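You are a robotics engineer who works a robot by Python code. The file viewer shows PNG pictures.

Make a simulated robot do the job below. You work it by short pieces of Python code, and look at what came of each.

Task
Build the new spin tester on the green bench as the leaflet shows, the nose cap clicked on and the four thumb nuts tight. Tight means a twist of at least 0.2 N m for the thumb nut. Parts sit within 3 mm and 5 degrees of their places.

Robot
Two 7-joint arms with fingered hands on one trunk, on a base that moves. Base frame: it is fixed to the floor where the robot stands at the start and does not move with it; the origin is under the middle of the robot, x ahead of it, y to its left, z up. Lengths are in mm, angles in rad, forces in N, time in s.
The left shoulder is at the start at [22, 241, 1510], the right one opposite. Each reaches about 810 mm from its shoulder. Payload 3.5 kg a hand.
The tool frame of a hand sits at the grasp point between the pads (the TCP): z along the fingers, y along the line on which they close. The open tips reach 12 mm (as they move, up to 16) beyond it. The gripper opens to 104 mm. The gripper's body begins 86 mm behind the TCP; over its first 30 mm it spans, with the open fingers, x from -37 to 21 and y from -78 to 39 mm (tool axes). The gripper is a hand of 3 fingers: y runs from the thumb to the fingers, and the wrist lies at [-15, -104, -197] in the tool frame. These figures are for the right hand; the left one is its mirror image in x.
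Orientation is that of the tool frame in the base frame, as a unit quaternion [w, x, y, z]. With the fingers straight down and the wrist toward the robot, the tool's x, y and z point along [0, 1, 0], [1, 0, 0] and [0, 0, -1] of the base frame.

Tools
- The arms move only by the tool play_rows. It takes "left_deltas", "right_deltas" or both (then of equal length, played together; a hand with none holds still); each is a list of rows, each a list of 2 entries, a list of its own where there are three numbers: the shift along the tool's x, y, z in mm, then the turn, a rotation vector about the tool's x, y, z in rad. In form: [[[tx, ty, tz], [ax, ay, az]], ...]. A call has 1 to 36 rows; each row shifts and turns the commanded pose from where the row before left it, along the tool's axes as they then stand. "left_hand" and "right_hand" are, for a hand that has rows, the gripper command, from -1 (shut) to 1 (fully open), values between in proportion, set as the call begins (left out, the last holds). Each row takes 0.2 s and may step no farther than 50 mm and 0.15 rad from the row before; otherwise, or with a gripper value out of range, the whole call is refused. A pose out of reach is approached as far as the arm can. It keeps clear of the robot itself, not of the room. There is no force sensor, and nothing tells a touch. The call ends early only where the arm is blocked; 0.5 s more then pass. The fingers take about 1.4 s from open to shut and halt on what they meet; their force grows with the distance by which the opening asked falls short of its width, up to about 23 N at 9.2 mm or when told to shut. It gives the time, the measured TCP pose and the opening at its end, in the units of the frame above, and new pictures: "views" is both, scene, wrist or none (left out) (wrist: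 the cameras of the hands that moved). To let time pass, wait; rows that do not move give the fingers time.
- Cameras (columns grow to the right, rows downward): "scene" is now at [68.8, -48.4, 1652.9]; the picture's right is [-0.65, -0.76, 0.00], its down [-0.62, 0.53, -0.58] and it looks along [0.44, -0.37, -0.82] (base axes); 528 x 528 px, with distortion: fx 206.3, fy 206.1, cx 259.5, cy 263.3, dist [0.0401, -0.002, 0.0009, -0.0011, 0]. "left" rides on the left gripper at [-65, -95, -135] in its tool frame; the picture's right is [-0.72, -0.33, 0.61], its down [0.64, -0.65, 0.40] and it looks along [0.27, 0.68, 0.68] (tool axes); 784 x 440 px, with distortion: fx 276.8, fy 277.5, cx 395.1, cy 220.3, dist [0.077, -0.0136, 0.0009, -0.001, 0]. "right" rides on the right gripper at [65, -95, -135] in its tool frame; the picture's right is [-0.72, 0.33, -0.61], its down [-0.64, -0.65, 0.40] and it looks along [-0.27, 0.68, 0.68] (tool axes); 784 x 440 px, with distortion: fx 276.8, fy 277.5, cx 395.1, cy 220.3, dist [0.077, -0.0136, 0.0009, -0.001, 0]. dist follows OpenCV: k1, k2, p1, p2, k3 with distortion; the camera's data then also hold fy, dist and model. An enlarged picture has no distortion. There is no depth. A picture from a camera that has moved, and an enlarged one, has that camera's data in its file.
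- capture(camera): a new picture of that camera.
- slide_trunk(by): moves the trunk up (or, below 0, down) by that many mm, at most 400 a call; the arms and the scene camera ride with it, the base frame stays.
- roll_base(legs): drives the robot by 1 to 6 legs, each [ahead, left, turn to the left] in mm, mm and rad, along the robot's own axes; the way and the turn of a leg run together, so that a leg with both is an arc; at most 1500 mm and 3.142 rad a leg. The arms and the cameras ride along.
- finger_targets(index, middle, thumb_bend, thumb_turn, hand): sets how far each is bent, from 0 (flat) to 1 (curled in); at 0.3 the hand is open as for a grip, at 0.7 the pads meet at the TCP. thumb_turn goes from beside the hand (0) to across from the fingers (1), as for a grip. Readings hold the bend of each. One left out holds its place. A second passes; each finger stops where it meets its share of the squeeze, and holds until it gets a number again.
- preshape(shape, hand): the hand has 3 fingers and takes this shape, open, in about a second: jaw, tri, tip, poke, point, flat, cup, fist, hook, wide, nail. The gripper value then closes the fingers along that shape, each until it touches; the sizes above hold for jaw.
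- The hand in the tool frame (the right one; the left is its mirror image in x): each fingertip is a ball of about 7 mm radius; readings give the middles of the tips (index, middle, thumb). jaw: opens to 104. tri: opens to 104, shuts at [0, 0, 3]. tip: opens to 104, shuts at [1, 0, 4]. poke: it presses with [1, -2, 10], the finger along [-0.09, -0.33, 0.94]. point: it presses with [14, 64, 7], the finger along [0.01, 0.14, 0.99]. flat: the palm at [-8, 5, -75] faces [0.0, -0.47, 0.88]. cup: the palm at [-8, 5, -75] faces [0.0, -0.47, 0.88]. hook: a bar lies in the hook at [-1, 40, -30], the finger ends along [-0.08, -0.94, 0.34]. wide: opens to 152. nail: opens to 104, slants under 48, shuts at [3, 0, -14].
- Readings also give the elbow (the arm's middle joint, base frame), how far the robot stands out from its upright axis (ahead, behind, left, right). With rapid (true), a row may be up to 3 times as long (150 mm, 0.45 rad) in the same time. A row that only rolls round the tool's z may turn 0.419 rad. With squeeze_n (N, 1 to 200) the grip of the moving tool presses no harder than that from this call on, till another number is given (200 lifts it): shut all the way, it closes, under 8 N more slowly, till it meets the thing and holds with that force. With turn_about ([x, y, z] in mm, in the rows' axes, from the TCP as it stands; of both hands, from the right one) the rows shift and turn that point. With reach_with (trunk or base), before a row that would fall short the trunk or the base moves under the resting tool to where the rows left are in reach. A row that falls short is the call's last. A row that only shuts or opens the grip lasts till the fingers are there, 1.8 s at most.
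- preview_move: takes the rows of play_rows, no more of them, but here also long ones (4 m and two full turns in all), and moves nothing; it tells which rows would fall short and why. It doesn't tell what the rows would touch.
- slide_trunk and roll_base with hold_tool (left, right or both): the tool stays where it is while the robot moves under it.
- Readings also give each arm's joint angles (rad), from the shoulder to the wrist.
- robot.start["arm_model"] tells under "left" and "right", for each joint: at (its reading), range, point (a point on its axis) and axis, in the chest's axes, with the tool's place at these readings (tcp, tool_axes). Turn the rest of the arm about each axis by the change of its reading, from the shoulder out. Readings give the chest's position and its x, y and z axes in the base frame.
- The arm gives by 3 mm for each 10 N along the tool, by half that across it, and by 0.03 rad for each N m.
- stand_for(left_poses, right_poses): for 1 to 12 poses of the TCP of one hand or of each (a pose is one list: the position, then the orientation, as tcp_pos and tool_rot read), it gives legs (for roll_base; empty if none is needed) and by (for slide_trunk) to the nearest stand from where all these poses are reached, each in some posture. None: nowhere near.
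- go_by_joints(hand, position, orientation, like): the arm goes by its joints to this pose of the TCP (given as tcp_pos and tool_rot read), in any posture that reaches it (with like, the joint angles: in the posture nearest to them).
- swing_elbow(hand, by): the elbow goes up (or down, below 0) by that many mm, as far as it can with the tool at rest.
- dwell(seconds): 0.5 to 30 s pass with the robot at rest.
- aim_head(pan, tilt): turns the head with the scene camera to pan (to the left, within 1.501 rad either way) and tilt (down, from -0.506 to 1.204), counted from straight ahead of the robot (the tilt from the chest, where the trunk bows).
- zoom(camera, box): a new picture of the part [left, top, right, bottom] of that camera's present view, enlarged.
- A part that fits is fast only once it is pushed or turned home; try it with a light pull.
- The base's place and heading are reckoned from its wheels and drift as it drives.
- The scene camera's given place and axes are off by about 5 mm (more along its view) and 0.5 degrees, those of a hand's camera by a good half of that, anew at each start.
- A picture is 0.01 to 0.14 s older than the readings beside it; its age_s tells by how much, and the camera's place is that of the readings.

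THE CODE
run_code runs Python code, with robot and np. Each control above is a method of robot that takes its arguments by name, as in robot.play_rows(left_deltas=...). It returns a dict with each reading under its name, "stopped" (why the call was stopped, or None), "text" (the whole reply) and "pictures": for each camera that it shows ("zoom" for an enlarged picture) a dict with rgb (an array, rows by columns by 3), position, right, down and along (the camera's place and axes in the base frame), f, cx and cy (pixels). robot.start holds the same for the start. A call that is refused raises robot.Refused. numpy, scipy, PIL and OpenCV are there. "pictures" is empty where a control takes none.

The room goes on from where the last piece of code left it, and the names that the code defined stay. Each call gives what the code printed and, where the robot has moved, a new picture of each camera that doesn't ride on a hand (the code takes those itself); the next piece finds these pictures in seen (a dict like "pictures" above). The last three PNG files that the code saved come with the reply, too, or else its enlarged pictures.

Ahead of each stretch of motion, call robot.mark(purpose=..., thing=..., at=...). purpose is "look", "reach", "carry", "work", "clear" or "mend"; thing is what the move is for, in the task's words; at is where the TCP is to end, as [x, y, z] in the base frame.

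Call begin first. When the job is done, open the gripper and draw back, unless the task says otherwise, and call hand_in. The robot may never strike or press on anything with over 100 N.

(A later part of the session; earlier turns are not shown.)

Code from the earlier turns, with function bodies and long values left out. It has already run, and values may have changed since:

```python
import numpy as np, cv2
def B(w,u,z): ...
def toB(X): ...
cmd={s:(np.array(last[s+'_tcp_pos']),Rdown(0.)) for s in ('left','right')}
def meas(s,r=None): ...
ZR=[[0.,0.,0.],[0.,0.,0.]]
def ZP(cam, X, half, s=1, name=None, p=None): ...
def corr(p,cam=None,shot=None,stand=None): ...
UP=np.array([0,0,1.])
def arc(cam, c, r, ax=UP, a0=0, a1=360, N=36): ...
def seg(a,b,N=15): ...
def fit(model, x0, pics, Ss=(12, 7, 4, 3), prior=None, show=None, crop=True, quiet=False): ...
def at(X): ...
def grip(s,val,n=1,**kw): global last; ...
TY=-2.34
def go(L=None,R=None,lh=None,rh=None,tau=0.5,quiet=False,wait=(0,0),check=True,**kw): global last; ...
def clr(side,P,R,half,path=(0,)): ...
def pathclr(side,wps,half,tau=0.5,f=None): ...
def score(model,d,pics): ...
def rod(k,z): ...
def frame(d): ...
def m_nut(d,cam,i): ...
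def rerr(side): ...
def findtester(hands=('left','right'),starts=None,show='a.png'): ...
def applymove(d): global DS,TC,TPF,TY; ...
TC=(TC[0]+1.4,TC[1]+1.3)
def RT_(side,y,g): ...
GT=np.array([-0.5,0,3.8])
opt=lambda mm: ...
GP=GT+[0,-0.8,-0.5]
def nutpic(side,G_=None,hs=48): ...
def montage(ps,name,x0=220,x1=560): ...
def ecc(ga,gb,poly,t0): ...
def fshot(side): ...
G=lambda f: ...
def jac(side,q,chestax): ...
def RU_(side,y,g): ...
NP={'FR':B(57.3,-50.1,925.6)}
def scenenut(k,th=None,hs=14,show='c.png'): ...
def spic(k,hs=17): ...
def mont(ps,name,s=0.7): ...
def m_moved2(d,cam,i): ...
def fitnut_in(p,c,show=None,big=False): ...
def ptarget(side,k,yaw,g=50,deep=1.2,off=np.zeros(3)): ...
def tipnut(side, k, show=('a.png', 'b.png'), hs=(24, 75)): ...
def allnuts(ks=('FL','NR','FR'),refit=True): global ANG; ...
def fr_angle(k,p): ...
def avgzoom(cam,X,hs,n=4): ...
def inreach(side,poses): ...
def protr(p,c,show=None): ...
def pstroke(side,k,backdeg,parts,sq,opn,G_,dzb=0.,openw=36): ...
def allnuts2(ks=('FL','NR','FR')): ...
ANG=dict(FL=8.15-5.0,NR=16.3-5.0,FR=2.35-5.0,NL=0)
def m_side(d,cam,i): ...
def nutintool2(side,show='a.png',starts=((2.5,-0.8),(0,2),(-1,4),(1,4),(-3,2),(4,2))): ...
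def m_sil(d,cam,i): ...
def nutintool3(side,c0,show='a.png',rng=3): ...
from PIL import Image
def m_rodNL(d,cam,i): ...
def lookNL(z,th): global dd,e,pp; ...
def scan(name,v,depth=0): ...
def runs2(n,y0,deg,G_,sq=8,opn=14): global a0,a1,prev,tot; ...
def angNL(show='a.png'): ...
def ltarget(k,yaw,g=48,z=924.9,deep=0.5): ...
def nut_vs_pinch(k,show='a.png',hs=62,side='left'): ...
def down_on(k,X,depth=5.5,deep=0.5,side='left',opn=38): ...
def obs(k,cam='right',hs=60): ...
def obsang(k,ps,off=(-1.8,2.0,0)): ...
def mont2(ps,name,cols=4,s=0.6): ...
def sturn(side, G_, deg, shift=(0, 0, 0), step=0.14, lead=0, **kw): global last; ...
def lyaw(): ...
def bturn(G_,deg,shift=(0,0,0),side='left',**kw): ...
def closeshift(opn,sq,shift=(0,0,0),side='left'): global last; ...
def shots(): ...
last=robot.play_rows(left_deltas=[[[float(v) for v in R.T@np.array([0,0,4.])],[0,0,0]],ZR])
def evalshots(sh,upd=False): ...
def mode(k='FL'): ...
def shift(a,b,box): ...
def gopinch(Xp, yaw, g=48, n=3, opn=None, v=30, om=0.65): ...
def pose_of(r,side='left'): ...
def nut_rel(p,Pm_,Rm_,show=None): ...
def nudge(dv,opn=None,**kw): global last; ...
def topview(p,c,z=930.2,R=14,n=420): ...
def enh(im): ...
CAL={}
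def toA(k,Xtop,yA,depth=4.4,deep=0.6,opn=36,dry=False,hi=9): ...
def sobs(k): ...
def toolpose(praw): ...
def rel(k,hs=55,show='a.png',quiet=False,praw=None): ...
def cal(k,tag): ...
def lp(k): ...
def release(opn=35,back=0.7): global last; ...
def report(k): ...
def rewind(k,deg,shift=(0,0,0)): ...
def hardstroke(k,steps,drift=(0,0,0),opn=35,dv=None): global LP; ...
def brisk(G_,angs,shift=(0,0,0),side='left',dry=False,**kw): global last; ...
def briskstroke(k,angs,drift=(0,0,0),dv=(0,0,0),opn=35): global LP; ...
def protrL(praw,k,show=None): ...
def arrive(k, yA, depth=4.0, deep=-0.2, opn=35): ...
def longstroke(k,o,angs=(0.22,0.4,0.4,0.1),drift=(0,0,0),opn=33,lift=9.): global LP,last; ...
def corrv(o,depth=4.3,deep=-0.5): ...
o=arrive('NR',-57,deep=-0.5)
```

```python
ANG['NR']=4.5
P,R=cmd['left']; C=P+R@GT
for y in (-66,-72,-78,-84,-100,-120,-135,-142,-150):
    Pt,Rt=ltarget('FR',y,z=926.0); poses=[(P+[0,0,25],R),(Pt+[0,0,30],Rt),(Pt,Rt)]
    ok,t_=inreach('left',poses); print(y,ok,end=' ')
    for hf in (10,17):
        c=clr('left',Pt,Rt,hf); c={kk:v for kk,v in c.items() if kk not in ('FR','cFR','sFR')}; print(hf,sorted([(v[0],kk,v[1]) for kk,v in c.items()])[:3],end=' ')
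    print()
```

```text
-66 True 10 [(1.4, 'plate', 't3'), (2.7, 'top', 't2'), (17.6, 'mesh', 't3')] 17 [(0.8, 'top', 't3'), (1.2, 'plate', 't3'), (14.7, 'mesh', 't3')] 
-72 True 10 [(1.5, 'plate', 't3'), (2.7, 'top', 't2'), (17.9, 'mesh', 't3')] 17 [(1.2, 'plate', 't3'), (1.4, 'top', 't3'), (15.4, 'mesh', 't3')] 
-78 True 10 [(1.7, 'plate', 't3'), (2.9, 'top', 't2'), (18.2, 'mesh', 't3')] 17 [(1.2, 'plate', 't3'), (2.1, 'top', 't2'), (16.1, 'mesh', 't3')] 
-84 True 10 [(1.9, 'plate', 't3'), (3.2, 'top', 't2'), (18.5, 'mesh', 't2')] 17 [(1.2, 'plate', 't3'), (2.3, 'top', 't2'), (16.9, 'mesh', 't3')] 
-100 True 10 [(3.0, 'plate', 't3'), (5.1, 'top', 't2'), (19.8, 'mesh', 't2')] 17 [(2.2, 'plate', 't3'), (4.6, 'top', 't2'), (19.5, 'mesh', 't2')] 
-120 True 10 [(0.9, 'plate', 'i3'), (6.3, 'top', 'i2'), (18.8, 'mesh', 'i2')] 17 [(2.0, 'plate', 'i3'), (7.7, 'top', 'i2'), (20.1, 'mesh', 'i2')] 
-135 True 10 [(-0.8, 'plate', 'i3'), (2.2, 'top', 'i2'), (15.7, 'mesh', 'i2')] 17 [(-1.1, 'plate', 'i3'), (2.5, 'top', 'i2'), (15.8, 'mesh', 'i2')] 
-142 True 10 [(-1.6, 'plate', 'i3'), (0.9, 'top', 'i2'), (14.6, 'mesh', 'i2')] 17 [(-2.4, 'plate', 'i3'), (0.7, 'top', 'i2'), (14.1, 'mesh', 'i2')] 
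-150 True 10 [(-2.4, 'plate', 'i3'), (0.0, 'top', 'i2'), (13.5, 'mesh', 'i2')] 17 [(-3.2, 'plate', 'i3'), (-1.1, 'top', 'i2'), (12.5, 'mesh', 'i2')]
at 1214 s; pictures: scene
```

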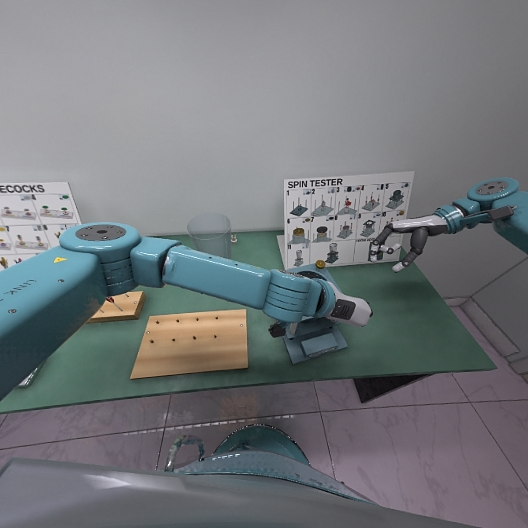

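```python
RA=RT_('left',-74,48); Xh=np.r_[NP['FR'][:2],944.]
w=[(P+[0,0,16],R,60,0.7),((C+Xh)/2+[0,0,18]-RT_('left',-98,48)@GT,RT_('left',-98,48),110,0.7),(Xh+[0,0,6]-RA@GT,RA,90,0.7),(Xh-RA@GT,RA,40,0.7)]
pathclr('left',w,17)
robot.mark(purpose='reach',thing='far-right thumb nut',at=at(NP['FR']))
go(w,None,tau=0.3,quiet=True,lh=opt(35)); rerr('left'); print(last['left_joint angles'])
o=cal('FR','A')
q=ZP('right',rod('FR',927),50,1,name='b.png')
```

```text
11 {'FL': (87.2, 't2', 10), 'FR': (9.2, 'i3', 10), 'NL': (59.4, 'cam', 10), 'NR': (5.2, 't3', 0), 'tube': (249.3, 't3', 10), 'duct': (32.2, 't3', 0), 'mesh': (23.5, 't3', 0), 'sFR': (21.4, 'i3', 10), 'sNR': (18.0, 'i3', 0), 'sFL': (88.8, 't2', 10), 'sNL': (72.3, 'cam', 10), 'f1': (444.1, 'cam', 0), 'f2': (428.9, 'cam', 0), 'top': (10.7, 't3', 0), 'cFL': (79.3, 't2', 10), 'cFR': (14.8, 'i3', 10), 'cNL': (62.9, 'cam', 10), 'cNR': (9.4, 'i3', 0), 'plate': (13.9, 't3', 0), 'fan': (84.1, 't3', 0)}
10 rows: ['every row is in reach']
err tool [-0.5 -1.  -1.6] rot [-6.5  1.7 -1.7] tips [[0.4, 24.6, 3.4], [8.6, -3.4, -46.9], [-0.1, -26.4, 3.2]] [0.56, 0.93, 0.56, 1.0] t 1216.3
[1.295, -0.056, -1.55, 1.506, 0.195, -1.278, 0.291]
score 0.67 nut at [ 67.7 -23.3 931.2] | deep -0.5, nut toward index -0.4, depth -13.3 | angle 24.2
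commanded point for the top centre [ 68.4 -23.2 930.7]
at 1216 s; pictures: scene, a.png, b.png
```

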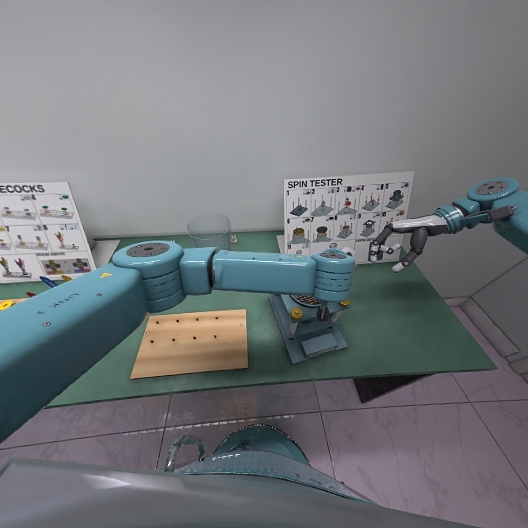

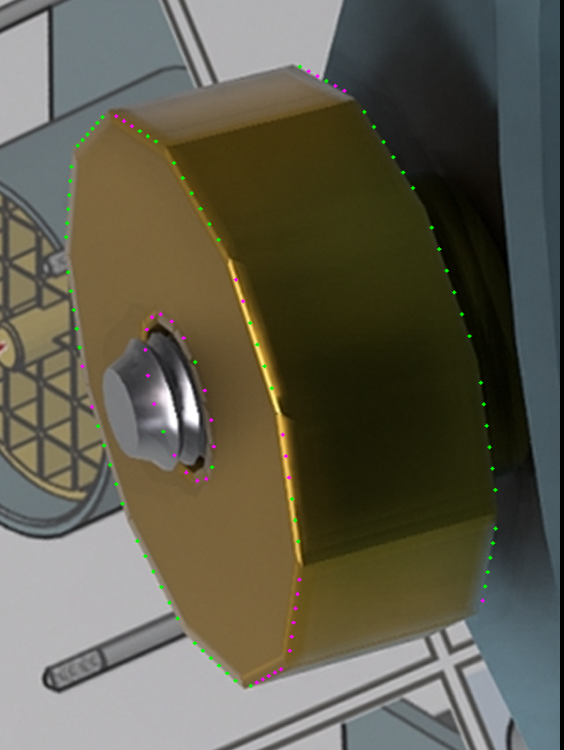

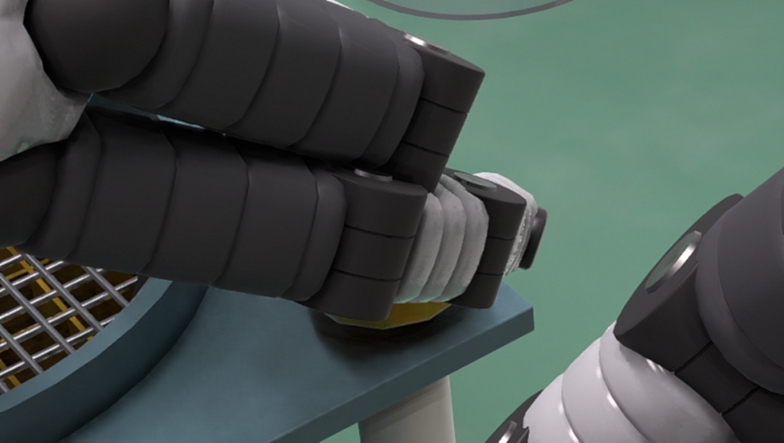

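```python
def down(k,depth=4.0,deep=0.0):
    P,R=cmd['left']; h=R[:,2]*[1,1,0]; h/=np.linalg.norm(h); Xp=CAL[k,'A']+h*deep-[0,0,depth]
    go([(Xp-R@GT,R,25)],None,tau=0.3,quiet=True); rerr('left'); return cal(k,'A')
def corrv(o,depth=4.3,deep=-0.1):
    R=cmd['left'][1]; return o['h']*(deep-o['deep'])+R[:,1]*o['y']+np.array([0,0,o['depth']-depth])
def letgo(k,opn=33,lift=9.):
    global last
    P,R=cmd['left']; e=meas('left')[0]-P; e=e*0.7 if np.linalg.norm(e)>4.5 else e*0; up=np.array([0,0,lift/2])
    last=robot.play_rows(left_deltas=[[[float(v) for v in R.T@e],[0,0,0]],ZR]+[[[float(v) for v in R.T@up],[0,0,0]]]*2,left_hand=opt(opn)); cmd['left']=(P+e+2*up,R); rerr('left')
def stepstroke(k,o,steps,drift=(0,0,0)):
    global LP
    dv=corrv(o); assert np.linalg.norm(dv)<3.2,dv
    if np.linalg.norm(dv)>1.3: nudge(dv*0.85); dv=np.zeros(3)
    nudge(dv,opn=4,squeeze_n=12); grip('left',-1,1,squeeze_n=200); rerr('left'); LP=[lp(k)]; drift=np.array(drift,float)
    for a in steps:
        bturn(GP,a,drift*a/sum(steps),step=0.14); LP.append(lp(k))
        if np.linalg.norm(meas('left')[0]-cmd['left'][0])>6.5: print('pushed off'); break
    letgo(k); LP.append(lp(k)); out=report(k); ANG[k]=out[-1]['ang']; return out
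ev=evalshots({k:ZP('scene',rod(k,927),14,2) for k in ('NL','NR')})
o=down('FR'); print(corrv(o).round(1))
robot.mark(purpose='work',thing='far-right thumb nut: tighten',at=at(cmd['left'][0]))
if np.linalg.norm(corrv(o))<3.2: out=stepstroke('FR',o,(15,15,15,15),drift=(0,0,-0.3))
```

```text
NL (-73.9,69.1) s0.58 ang 15.9 (+4.4) pr 2.38 | NR (-49.8,-48.3) s0.45 ang 6.2 (+1.7) pr 4.33 heading 11.6
5 rows: ['every row is in reach']
err tool [ 0.2  1.3 -1.5] rot [-7.5 -0.9 -4.3] tips [[0.4, 24.6, 3.4], [8.6, -3.4, -46.9], [-0.1, -26.4, 3.2]] [0.56, 0.93, 0.56, 1.0] t 1217.5
score 0.71 nut at [ 68.4 -23.  932.1] | deep -0.6, nut toward index -0.5, depth 3.3 | angle 24.1
commanded point for the top centre [ 68.8 -22.6 930. ]
[ 0.5  0.5 -1. ]
24.8 err tool [-1.4  0.7 -1. ] rot [-6.5  1.7 -1.7] tips [[-0.4, 19.7, 4.4], [8.6, -3.4, -46.9], [0.0, -19.1, 3.0]] [0.61, 0.93, 0.61, 1.0] t 1220.0
left width 21.0 tips [[-2.3, 16.1, 2.7], [8.8, -4.4, -53.1], [-0.6, -15.5, 2.2]] bend [0.63, 0.97, 0.62, 1.0] t 1221.0 None
err tool [ 0.6  0.6 -1.1] rot [-9.1 -0.1 -0.7] tips [[-2.3, 16.1, 2.7], [8.8, -4.4, -53.1], [-0.6, -15.5, 2.2]] [0.63, 0.97, 0.62, 1.0] t 1221.0
18.4 err tool [-0.3 -0.7 -1.5] rot [-4.8  4.   6.1] tips [[-2.0, 14.1, 3.0], [9.0, -2.6, -59.0], [-3.0, -12.0, 0.9]] [0.65, 1.0, 0.64, 1.0] t 1222.1
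13.6 err tool [ 1.8 -0.7 -2.2] rot [-7.5 -0.4  1.3] tips [[-0.2, 16.3, 4.9], [8.0, -3.8, -58.9], [-5.3, -10.6, 1.0]] [0.62, 1.0, 0.65, 1.0] t 1223.8
8.4 err tool [-3.6  4.4 -7.3] rot [-0.2 -6.1 -3.3] tips [[-3.1, 1.8, 0.3], [8.1, -2.2, -58.4], [-7.1, -1.1, -0.7]] [0.73, 1.0, 0.69, 0.98] t 1227.1
pushed off
err tool [-0.5  1.2 -0.6] rot [-0.9  3.9 -3. ] tips [[0.1, 23.3, 3.8], [8.5, -4.2, -46.6], [2.0, -28.5, 3.2]] [0.57, 0.93, 0.54, 1.0] t 1228.6
score 0.48 nut at [ 67.1 -23.9 932.5] | deep 2.2, nut toward index -0.4, depth 4.3 | angle 24.2
score 0.42 nut at [ 72.1 -26.9 929. ] | deep -5.5, nut toward index 5.9, depth 2.0 | angle 27.1
score 0.38 nut at [ 69.4 -25.2 930.4] | deep -2.9, nut toward index 3.4, depth 1.9 | angle 13.6
score 0.44 nut at [ 70.2 -25.3 931.7] | deep -10.9, nut toward index -1.7, depth 2.5 | angle 9.3
score 0.71 nut at [ 68. -23. 932.] | deep -6.3, nut toward index -2.9, depth -4.6 | angle 17.4
at 1229 s; pictures: scene, a.png
```

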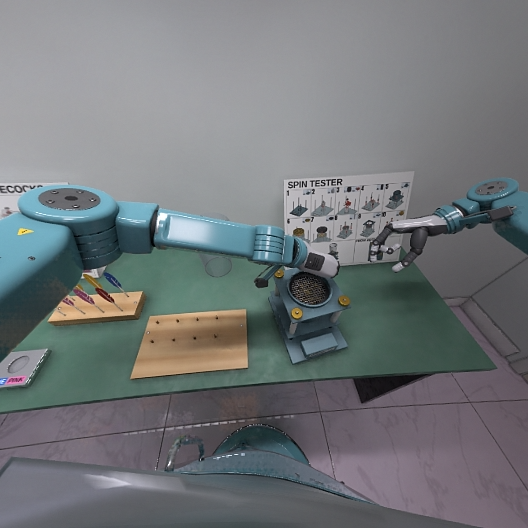

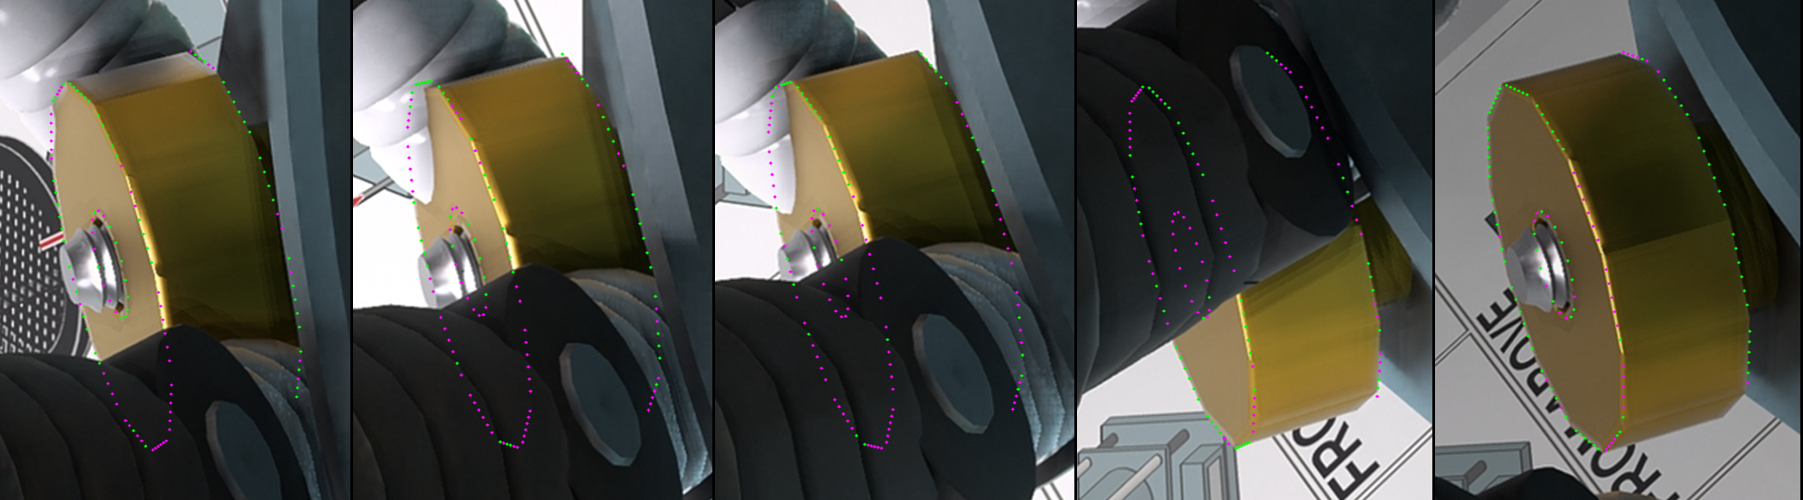

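```python
ev=evalshots(shots())
dm,ps_=findtester(hands=(),starts=[dict(dw=0,du=0,dth=0),dict(dw=3,du=-3,dth=0)])
print(ANG)
```

```text
FL (43.3,93.4) s0.69 ang 15.6 (+4.2) pr 2.44 | NR (-49.6,-48.5) s0.71 ang 8.8 (+4.3) pr 2.34 | FR (68.2,-23.4) s0.17 ang 2.3 (+15.0) pr 1.51 | NL (-74.0,68.7) s0.61 ang 25.2 (+13.7) pr 2.30 heading 11.6
0.749 {'dw': -0.7, 'du': -0.7, 'dth': 0.3}
0.749 {'dw': -0.7, 'du': -0.7, 'dth': 0.3}
{'FL': np.float64(11.458998483020046), 'NR': 4.5, 'FR': np.float64(17.3790467385389), 'NL': 11.5}
at 1229 s; pictures: a.png
```

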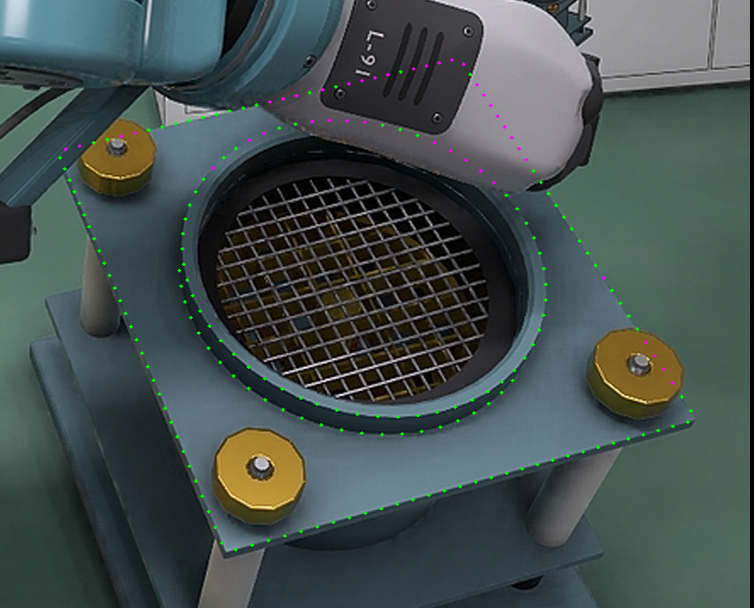

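```python
evalshots({k:ZP('scene',rod(k,927),14,2) for k in ('FL','NR','NL')},upd=True)
P,R=cmd['left']; poses=[]
for y in (-97,-115,-135,-151): poses.append(ltarget('FR',y,z=926.0))
print(inreach('left',poses)[0],lyaw())
o=arrive('FR',-97,depth=3.9,deep=0.0); print(corrv(o).round(1),'far-left reads',mode())
```

```text
FL (43.3,93.4) s0.69 ang 15.6 (+4.2) pr 2.44 | NR (-49.6,-48.5) s0.71 ang 8.7 (+4.2) pr 2.35 | NL (-74.0,68.7) s0.61 ang 25.2 (+13.7) pr 2.31 heading 11.6
True -119.00000000000189
5 rows: ['every row is in reach']
err tool [ 1.1 -0.1 -1. ] rot [-1.4  3.  -1.8] tips [[0.0, 23.8, 3.4], [8.5, -4.2, -46.6], [-0.3, -25.4, 3.0]] [0.57, 0.93, 0.56, 1.0] t 1230.0
score 0.67 nut at [ 68.4 -24.4 932.1] | deep 0.5, nut toward index 1.0, depth 4.0 | angle 17.6
commanded point for the top centre [ 68.2 -23.5 930.1]
[-0.9 -0.7 -0.3] far-left reads 2.2
at 1230 s; pictures: scene, a.png
```

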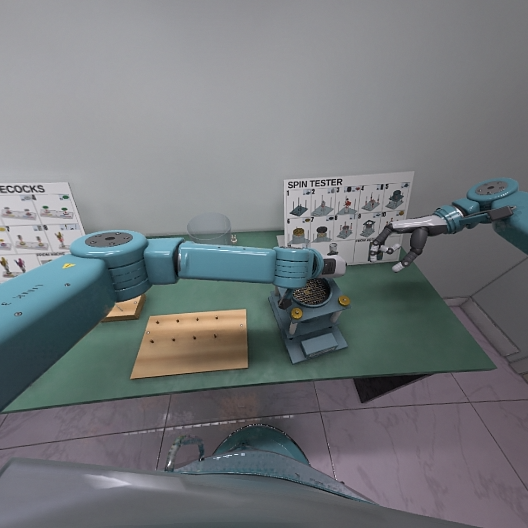

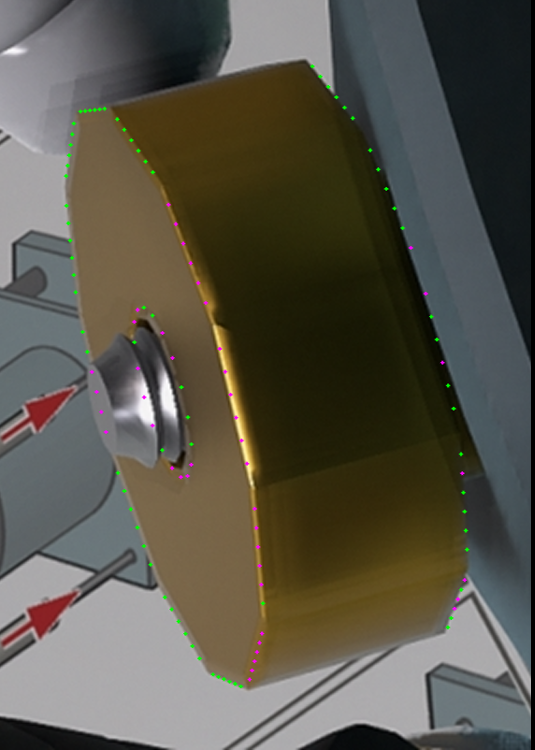

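```python
import inspect
robot.mark(purpose='work',thing='far-right thumb nut',at=[float(x) for x in cmd['left'][0]])
print(lyaw())
out=longstroke('FR',o,angs=(0.2,0.38,0.34))
print(lyaw(), last['clock'])
```

```text
-96.99999999999952
21.9 err tool [-0.7  1.3 -2.1] rot [-1.1 -0.7  1.1] tips [[-0.1, 19.3, 4.2], [8.5, -4.2, -46.6], [0.1, -18.9, 2.7]] [0.6, 0.93, 0.61, 1.0] t 1230.9
left width 20.9 tips [[-1.4, 16.7, 4.2], [8.1, -3.2, -52.8], [-1.2, -17.4, 1.9]] bend [0.62, 0.97, 0.62, 1.0] t 1231.7 None
1.7 s 9.7 err tool [-2.8  9.1 -3.3] rot [24.1 34.8 -4.1] tips [[-3.2, -3.7, -1.5], [8.1, -1.6, -58.5], [-10.2, 5.4, -4.1]] [0.74, 1.0, 0.79, 0.98] t 1233.4
err tool [-6.1  6.3 -4.5] rot [ 7.3 16.   0.3] tips [[-0.2, 23.3, 3.7], [9.0, -4.5, -47.1], [-7.9, -19.1, 0.5]] [0.57, 0.93, 0.58, 0.97] t 1236.4
score 0.57 nut at [ 69.6 -26.6 930.3] | deep -8.9, nut toward index -9.0, depth 1.6 | angle 20.9
score 0.42 nut at [ 70.5 -22.2 931.6] | deep -10.7, nut toward index -15.8, depth -1.5 | angle 5.7
advance (mod 30) 11.9
-149.7121171520339 1236.4
at 1236 s; pictures: scene, a.png
```

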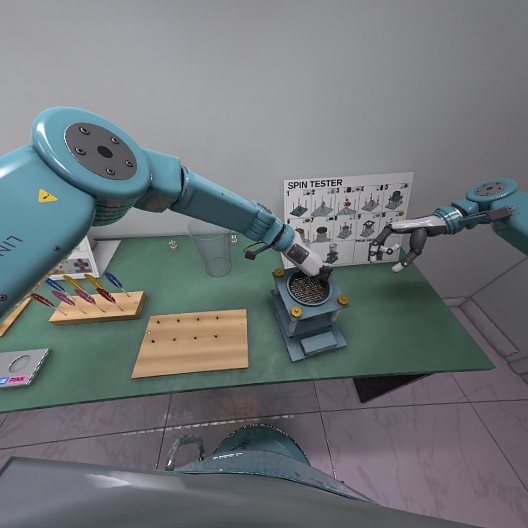

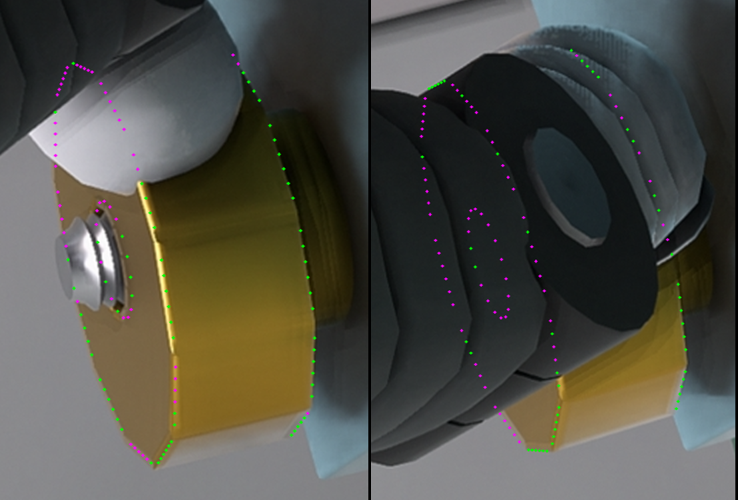

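```python
t0=last['clock']
a=robot.capture(camera='left'); b=robot.capture(camera='right')
Image.fromarray(a['pictures']['left']['rgb']).save('l.png')
pz=ZP('right',np.r_[NP['FR'][:2],930],60,2); Image.fromarray(pz['rgb']).save('r.png')
ps=ZP('scene',np.r_[NP['FR'][:2],930],60,2); Image.fromarray(ps['rgb']).save('s.png')
print(a['text'])
print(toB(cmd['left'][0]), toB(meas('left')[0]))
```

```text
taken
[ 59.  -21.8 937.8] [ 49.8 -18.5 936.3]
at 1236 s; pictures: l.png, r.png, s.png
```

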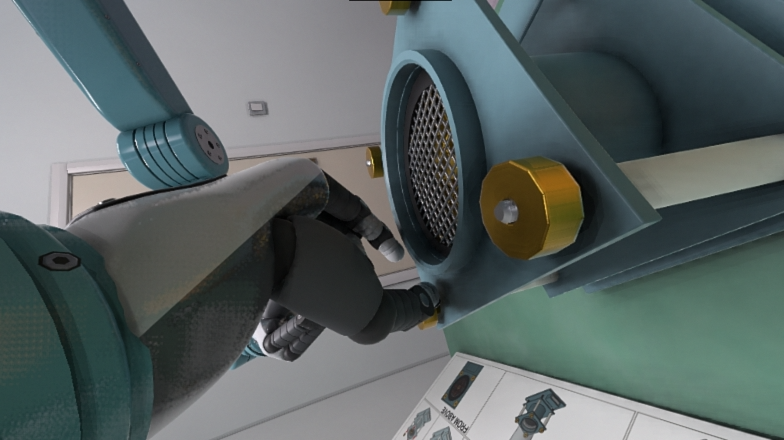

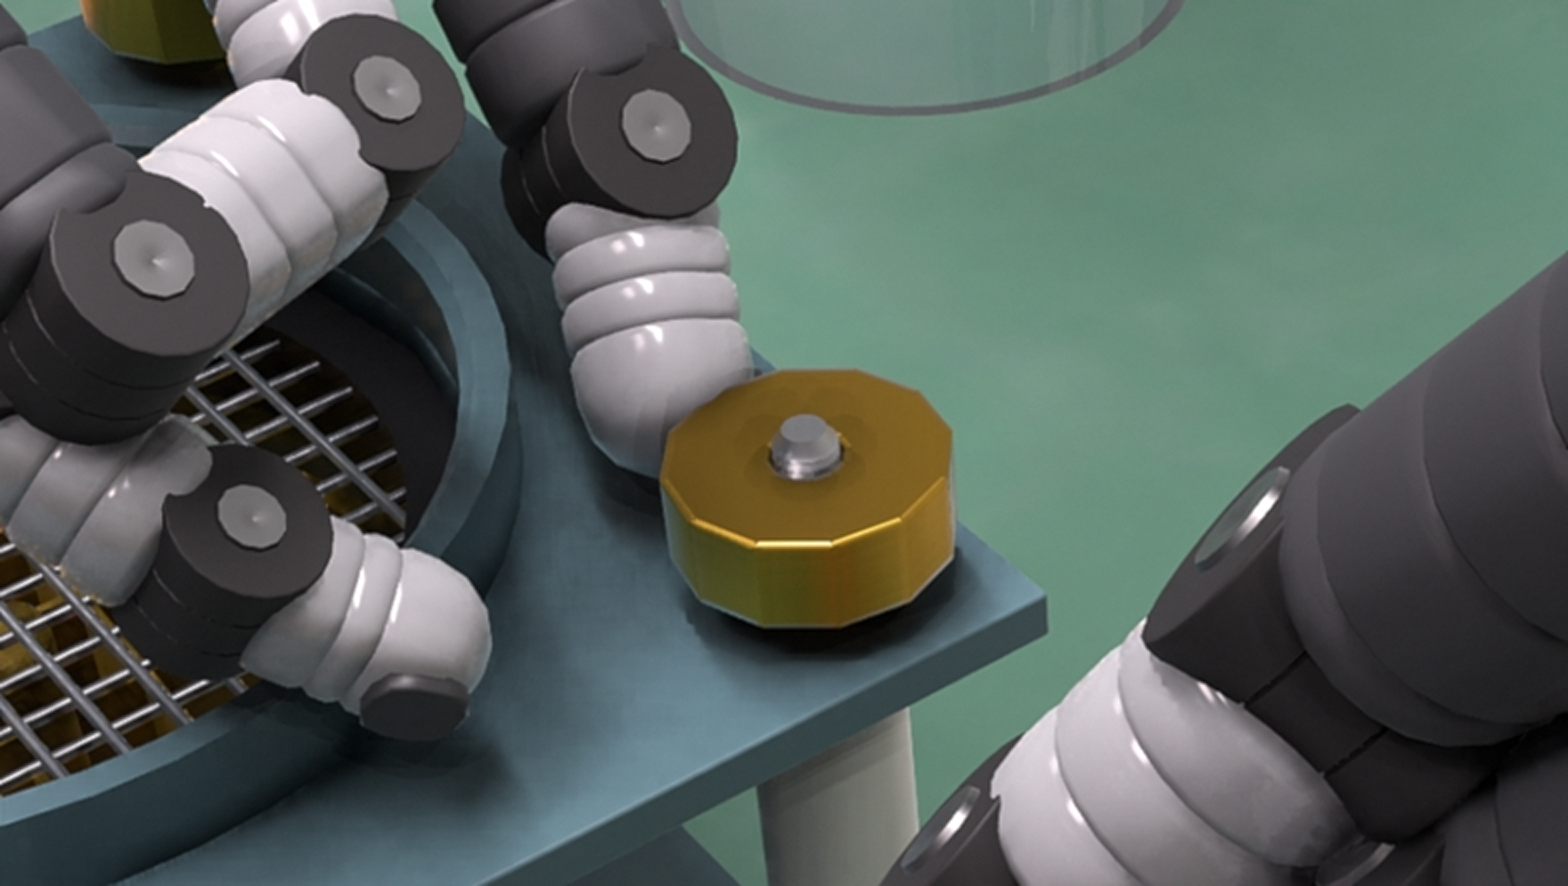

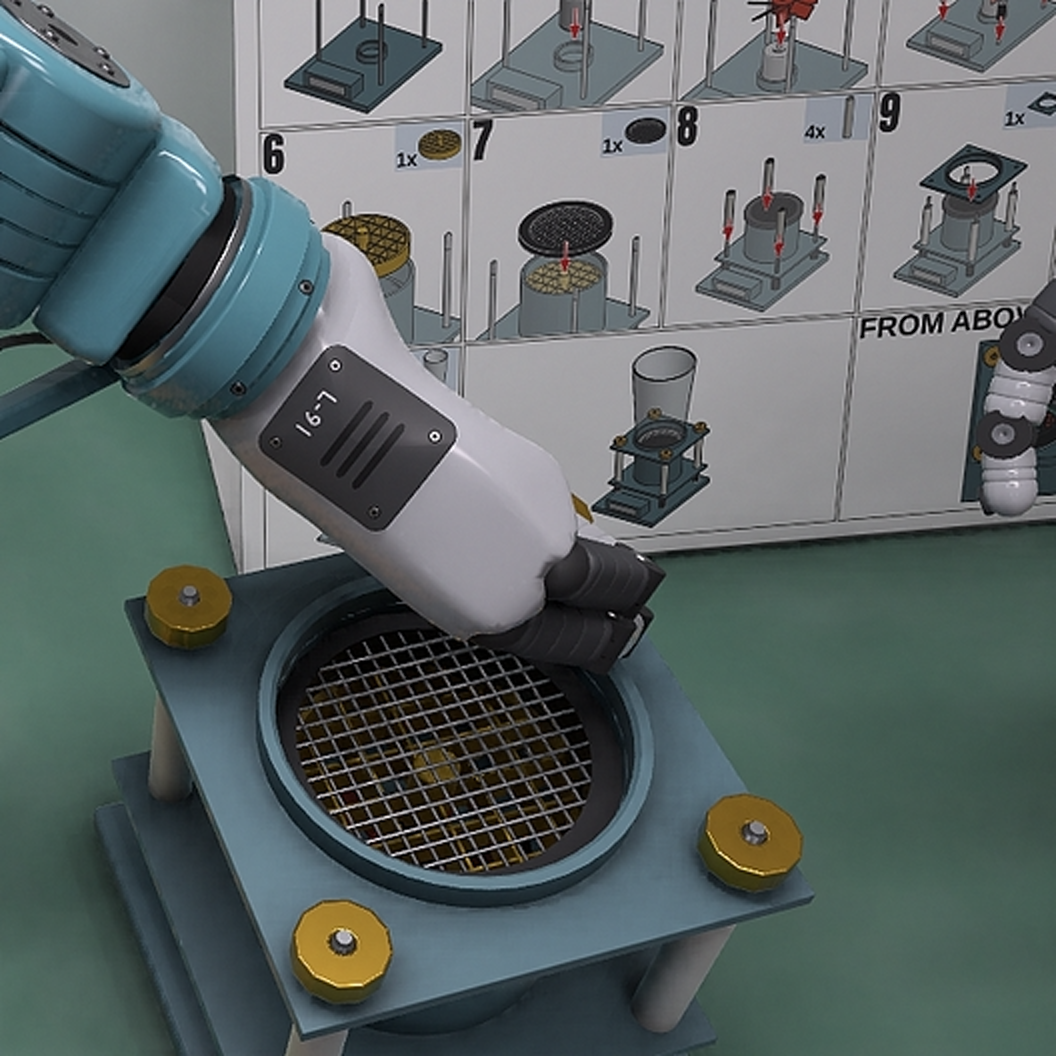

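```python
P,R=cmd['left']; e=meas('left')[0]-P; e[2]=0; e=e*1.15
robot.mark(purpose='mend',thing='far-right thumb nut',at=[float(x) for x in P+e+[0,0,16]])
up=np.array([0,0,8.])
last=robot.play_rows(left_deltas=[[[float(v) for v in R.T@(e+[0,0,1])],[0,0,0]]]+[[[float(v) for v in R.T@up],[0,0,0]]]*2,left_hand=opt(35)); cmd['left']=(P+e+[0,0,1]+2*up,R); rerr('left')
r_=evalshots(shots())
print(r_)
```

```text
err tool [0.3 0.6 0.1] rot [-0.5  1.7 -1.5] tips [[0.0, 25.6, 3.3], [9.0, -4.5, -47.1], [1.6, -26.8, 3.4]] [0.56, 0.93, 0.55, 1.0] t 1237.5
FL (47.1,93.7) s0.72 ang 15.4 (-0.2) pr 2.45 | NR (-46.3,-48.0) s0.69 ang 10.4 (+1.7) pr 2.34 | FR (68.2,-27.7) s0.23 ang 7.3 (+1.6) pr 2.34 | NL (-70.2,69.3) s0.65 ang 1.5 (+6.3) pr 2.24 heading 11.6
{'FL': (47.1, 93.7, 27.0, 2.45, 0.72), 'NR': (-46.3, -48.0, 22.0, 2.34, 0.69), 'FR': (68.2, -27.7, 18.9, 2.34, 0.23), 'NL': (-70.2, 69.3, 13.1, 2.24, 0.65)}
at 1238 s; pictures: scene, 4157_zoom.png, 4159_zoom.png, 4161_zoom.png
```

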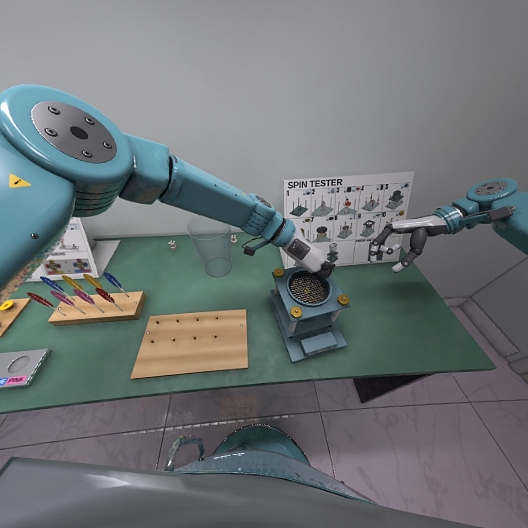

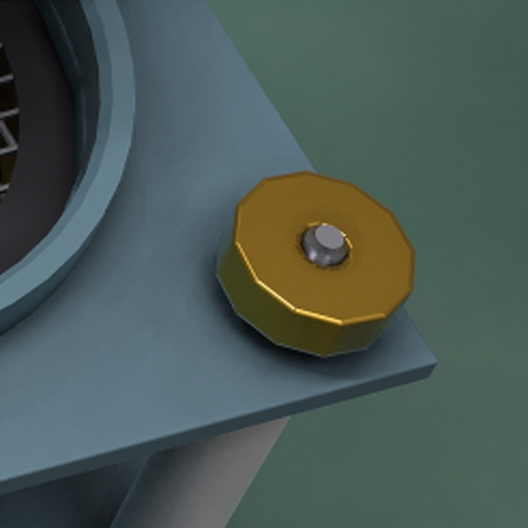

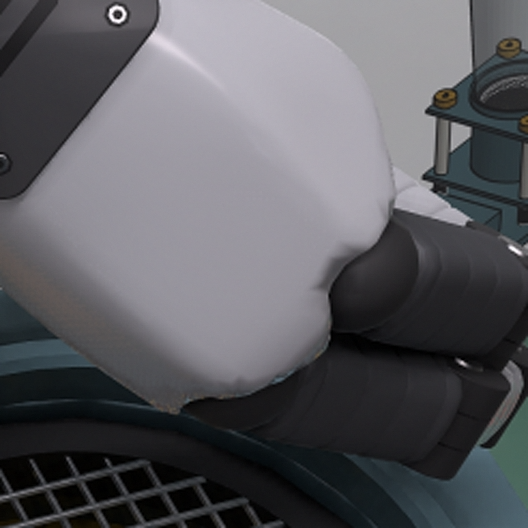

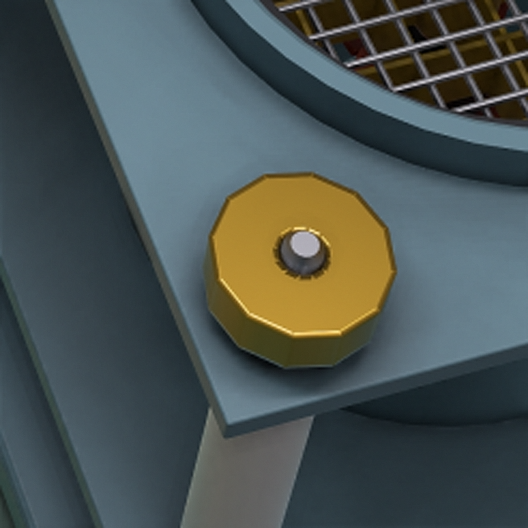

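```python
print(GP,GT)
print({k:toB(v).round(1) for k,v in CAL.items()})
```

```text
[-0.5 -0.8  3.3] [-0.5  0.   3.8]
{('NR', 'B'): array([-49.1, -45.4, 930.5]), ('NR', 'A'): array([-47.5, -47.4, 929.7]), ('FR', 'A'): array([ 68.2, -23.5, 930.1])}
at 1238 s; pictures: none, as the robot has not moved
```

```python
dm,_=findtester(hands=(),starts=[dict(dw=3,du=0,dth=0),dict(dw=0,du=0,dth=0)])
print(dm)
p=corr(ZP('right',np.r_[NP['FR'][:2],927],40,2))
m=lambda d,cam,i:m_nut(dict(d,tw=0,tu=0,z=930.2),cam,i)
res=[]
for t in (0,10,20):
    for a_,b_ in ((3,0),(0,0),(6,0),(3,3),(3,-3)):
        d=fit(m,dict(w=68+a_,u=-23.5+b_,th=t),[p],Ss=(40,28,18,10,6,4,3),quiet=True); res.append((score(m,d,[p]),d))
s_,d=max(res,key=lambda x:x[0]); fit(m,d,[p],Ss=(3,),quiet=True,show='b.png'); print(s_,d,(d['th']-TY)%30)
print([toB(rod(k,927)).round(1) for k in ('FL','NR','FR','NL')])
```

```text
0.779 {'dw': 2.6, 'du': -0.3, 'dth': -0.2}
0.779 {'dw': 2.6, 'du': -0.3, 'dth': -0.2}
{'dw': np.float64(2.636263161705862), 'du': np.float64(-0.2949284924700424), 'dth': np.float64(-0.1729973908530753)}
0.5677918676452975 {'w': np.float64(70.5499678142213), 'u': np.float64(-23.197233172342646), 'th': np.float64(17.060246115567768)} 5.507524892105028
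[array([ 44.9,  94.9, 927. ]), array([-48.6, -46.5, 927. ]), array([ 68.9, -22.5, 927. ]), array([-72.6,  70.9, 927. ])]
at 1238 s; pictures: a.png, b.png
```

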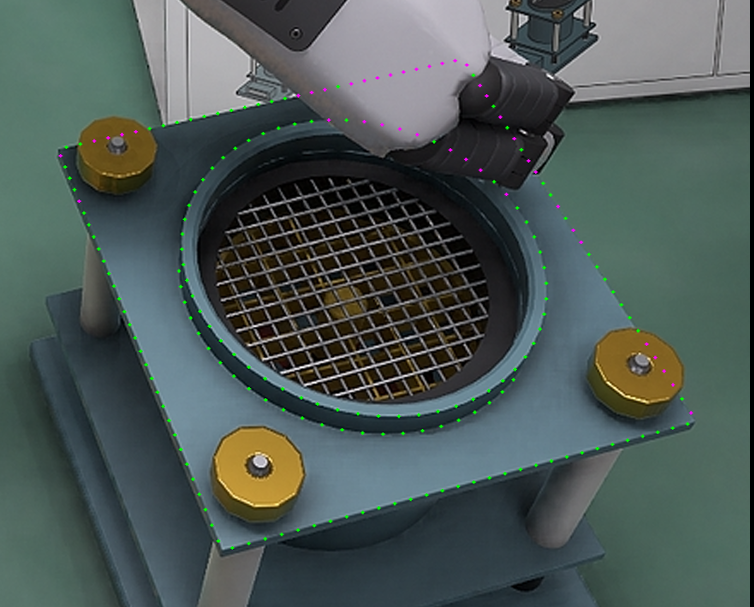

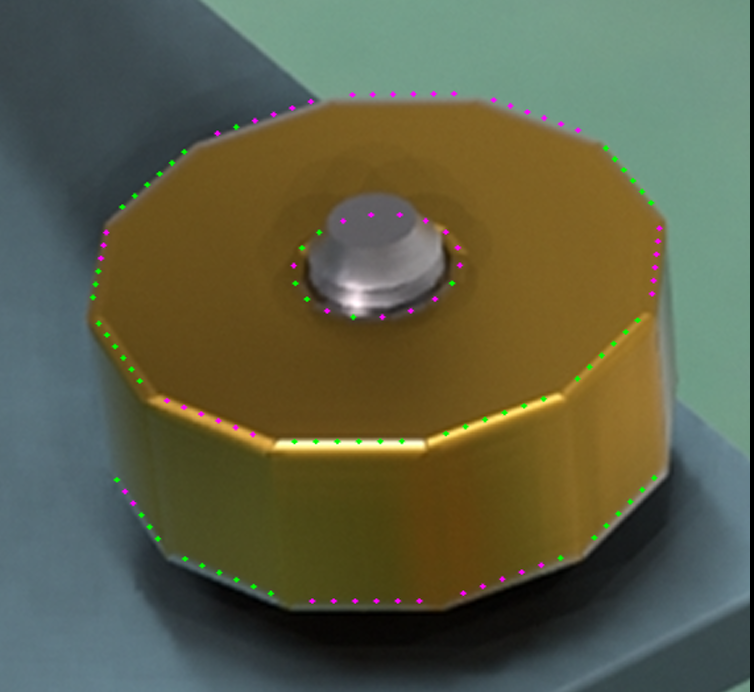

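```python
applymove(dict(dw=dm['dw']-0.3,du=dm['du']+0.25,dth=dm['dth']))
r_=evalshots({k:ZP('scene',rod(k,927),14,2) for k in ('FL','NR','NL')},upd=True)
NP['FR']=B(70.6,-23.3,925.3); ANG['FR']=5.5
ob=cal('FR','B')
print(toB(cmd['left'][0]+cmd['left'][1]@GT), TC, TY)
```

```text
FL (47.2,93.7) s0.72 ang 15.7 (+0.1) pr 2.44 | NR (-46.3,-48.1) s0.70 ang 10.4 (+1.7) pr 2.38 | NL (-70.2,69.3) s0.66 ang 1.8 (+6.6) pr 2.25 heading 11.4
score 0.74 nut at [ 71.9 -25.4 929.7] | deep -16.8, nut toward index -15.8, depth -21.8 | angle 5.6
commanded point for the top centre [ 71.9 -26.7 930. ]
[ 49.7 -20.2 951.9] (np.float64(0.47950669144990576), np.float64(24.150275338121375)) 11.379723832609665
at 1238 s; pictures: a.png
```

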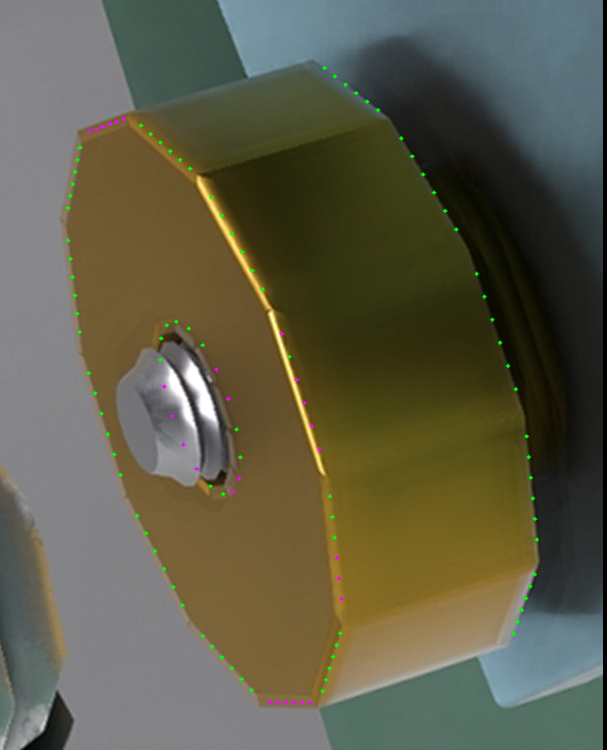

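```python
CAL['FR','A']=CAL['FR','A']+B(2.6,-0.35,0)-B(0,0,0)
robot.mark(purpose='reach',thing='far-right thumb nut',at=[float(x) for x in ltarget('FR',-97)[0]])
def arrive2(k,yA,depth=3.9,deep=0.0,opn=35,hov=9.):
    P,R=cmd['left']; C=P+R@GT; RA=RT_('left',yA,48); h=RA[:,2]*[1,1,0]; h/=np.linalg.norm(h); Xp=CAL[k,'A']+h*deep-[0,0,depth]; y0=lyaw(); w=[]
    zt=CAL[k,'A'][2]+hov
    for f,g in ((0.5,0.3),(1,1)):
        Ri=RT_('left',y0+(yA-y0)*f,48); Xi=C*(1-f)+Xp*f; Xi[2]=C[2]*(1-g)+zt*g; w.append((Xi-Ri@GT,Ri,50,0.7))
    w.append((Xp-RA@GT,RA,30))
    go(w,None,tau=0.25,quiet=True,lh=opt(opn)); rerr('left')
    return cal(k,'A')
o=arrive2('FR',-97)
print('drift',(toB(CAL['FR','B'])-toB(CAL['FR','A'])).round(1))
```

```text
10 rows: ['every row is in reach']
err tool [ 0.5 -0.1 -0.4] rot [-0.9  5.6 -1.6] tips [[0.0, 25.6, 3.3], [9.0, -4.5, -47.1], [-0.1, -24.9, 3.0]] [0.56, 0.93, 0.56, 1.0] t 1239.8
score 0.66 nut at [ 71.9 -23.  931.3] | deep -0.8, nut toward index -0.1, depth 4.9 | angle 6.3
commanded point for the top centre [ 71.6 -23.8 931.1]
drift [ 0.2 -3.  -1.1]
at 1240 s; pictures: scene, a.png
```

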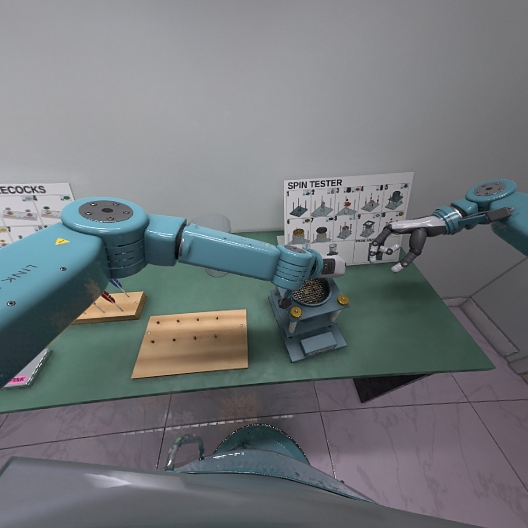

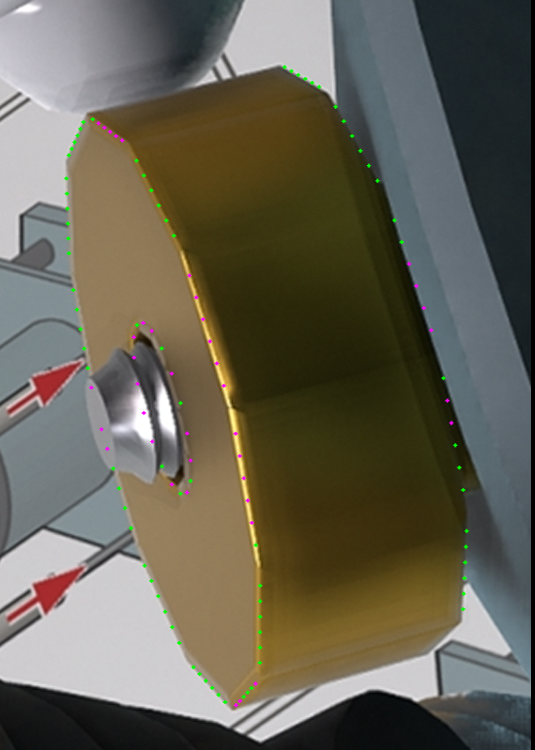

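```python
robot.mark(purpose='work',thing='far-right thumb nut',at=[float(x) for x in cmd['left'][0]])
o['deep']-=0.3
out=longstroke('FR',o,angs=(0.2,0.38,0.34),drift=(0.6,-3.0,-0.4))
print(lyaw(), last['clock'])
r_=evalshots({k:ZP('scene',rod(k,927),14,2) for k in ('FL','NR','NL')},upd=True)
```

```text
22.8 err tool [-0.2  0.8 -0.9] rot [-0.9  5.6 -1.6] tips [[-0.3, 19.0, 3.9], [9.0, -4.5, -47.1], [0.4, -18.7, 3.1]] [0.6, 0.93, 0.61, 1.0] t 1240.7
left width 22.8 tips [[-12.9, 7.9, 1.8], [9.9, -4.0, -52.8], [5.1, -12.9, 1.1]] bend [0.7, 0.97, 0.63, 1.0] t 1241.5 None
1.4 s 9.1 err tool [ 4.4  8.1 -0.5] rot [-11.1  14.6  -4.8] tips [[-2.1, 6.5, 2.0], [9.2, -2.3, -58.9], [3.4, 4.3, -3.8]] [0.71, 1.0, 0.72, 1.0] t 1242.9
err tool [-0.2  1.2 -0.5] rot [-5.   6.2 -0.9] tips [[0.5, 23.7, 4.1], [8.3, -4.0, -47.0], [0.2, -25.0, 3.2]] [0.56, 0.93, 0.56, 1.0] t 1244.2
score 0.66 nut at [ 71.3 -25.1 931.9] | deep 5.4, nut toward index -8.9, depth 1.1 | angle 23.1
score 0.74 nut at [ 72.4 -26.2 930.6] | deep 1.9, nut toward index -6.2, depth -7.8 | angle 22.8
advance (mod 30) 13.6
-149.7121171520339 1244.2
FL (47.1,93.7) s0.72 ang 15.7 (+0.0) pr 2.49 | NR (-46.4,-48.0) s0.70 ang 10.6 (+0.2) pr 2.41 | NL (-70.3,69.4) s0.67 ang 1.9 (+0.1) pr 2.30 heading 11.4
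at 1244 s; pictures: scene, a.png
```

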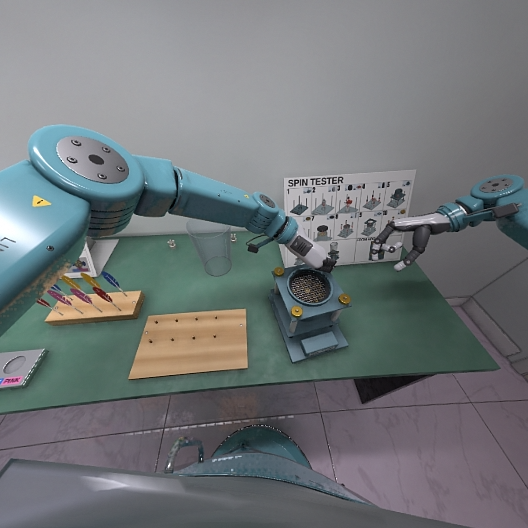

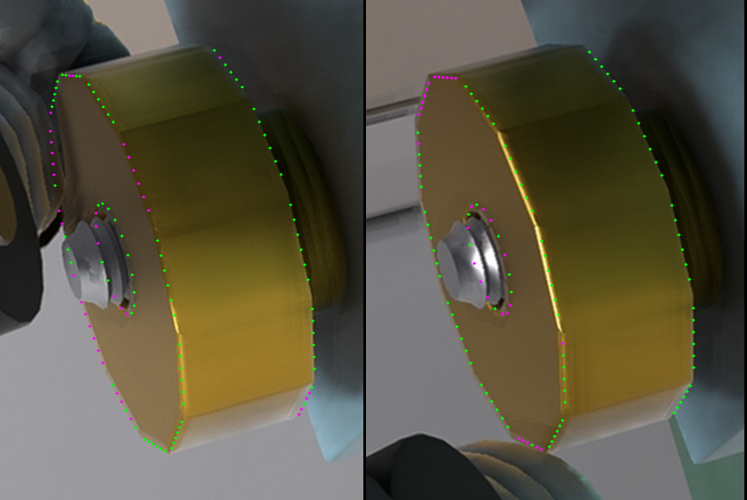

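```python
R=RT_('left',-97,48)
for i in range(3): print('xyz'[i], (toB(R[:,i]*100+B(0,0,0))).round(1))
print(last['text'])
import linecache
ks=sorted([k for k in linecache.cache if k.startswith('code')],key=lambda s:int(s[4:]))
print(ks[-1],len(ks))
```

```text
x [66.4 -8.2 74.3]
y [-12.2 -99.3   0. ]
z [ 73.8  -9.1 -66.9]
clock: 1244.2
left_tcp_pos: [539.4, -736.2, 941.0]
left_tool_rot: [0.254, 0.721, -0.561, 0.32]
left_width: 34.1
left_shape: tip
left_bend: [0.56, 0.93, 0.56, 1.0]
left_fingertips: [[0.5, 23.7, 4.1], [8.3, -4.0, -47.0], [0.2, -25.0, 3.2]]
left_joint angles: [1.81, 0.037, -2.272, 1.14, 0.26, 0.614, 0.291]
left_elbow: [539.7, -343.6, 1220.6]
right_tcp_pos: [458.4, -845.4, 978.9]
right_tool_rot: [-0.335, 0.449, 0.807, 0.187]
right_width: 38.2
right_shape: tip
right_bend: [0.56, 0.93, 0.55, 1.0]
right_fingertips: [[0.3, 25.1, 3.9], [-8.0, -3.2, -47.0], [-0.4, -25.9, 2.4]]
right_joint angles: [1.412, 0.667, -1.288, 0.721, 2.302, -1.649, -0.716]
right_elbow: [207.0, -886.5, 1139.7]
left joints allow a turn about the tool's z of: [1.571, -1.92]
trunk travel left (down, up): [-304.0, 450.0]
robot x, y, heading: [106.2, -387.5, -0.458]
stands out: [631.0, 240.0, 307.0, 485.0]
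chest position: [149.3, -406.4, 1208.2]
chest axes: [[0.8895, -0.4393, -0.1259], [0.4429, 0.8966, 0.0], [0.1128, -0.0558, 0.992]]
head pan, tilt: [0.101, 0.848]
code540 541
at 1244 s; pictures: none, as the robot has not moved
```

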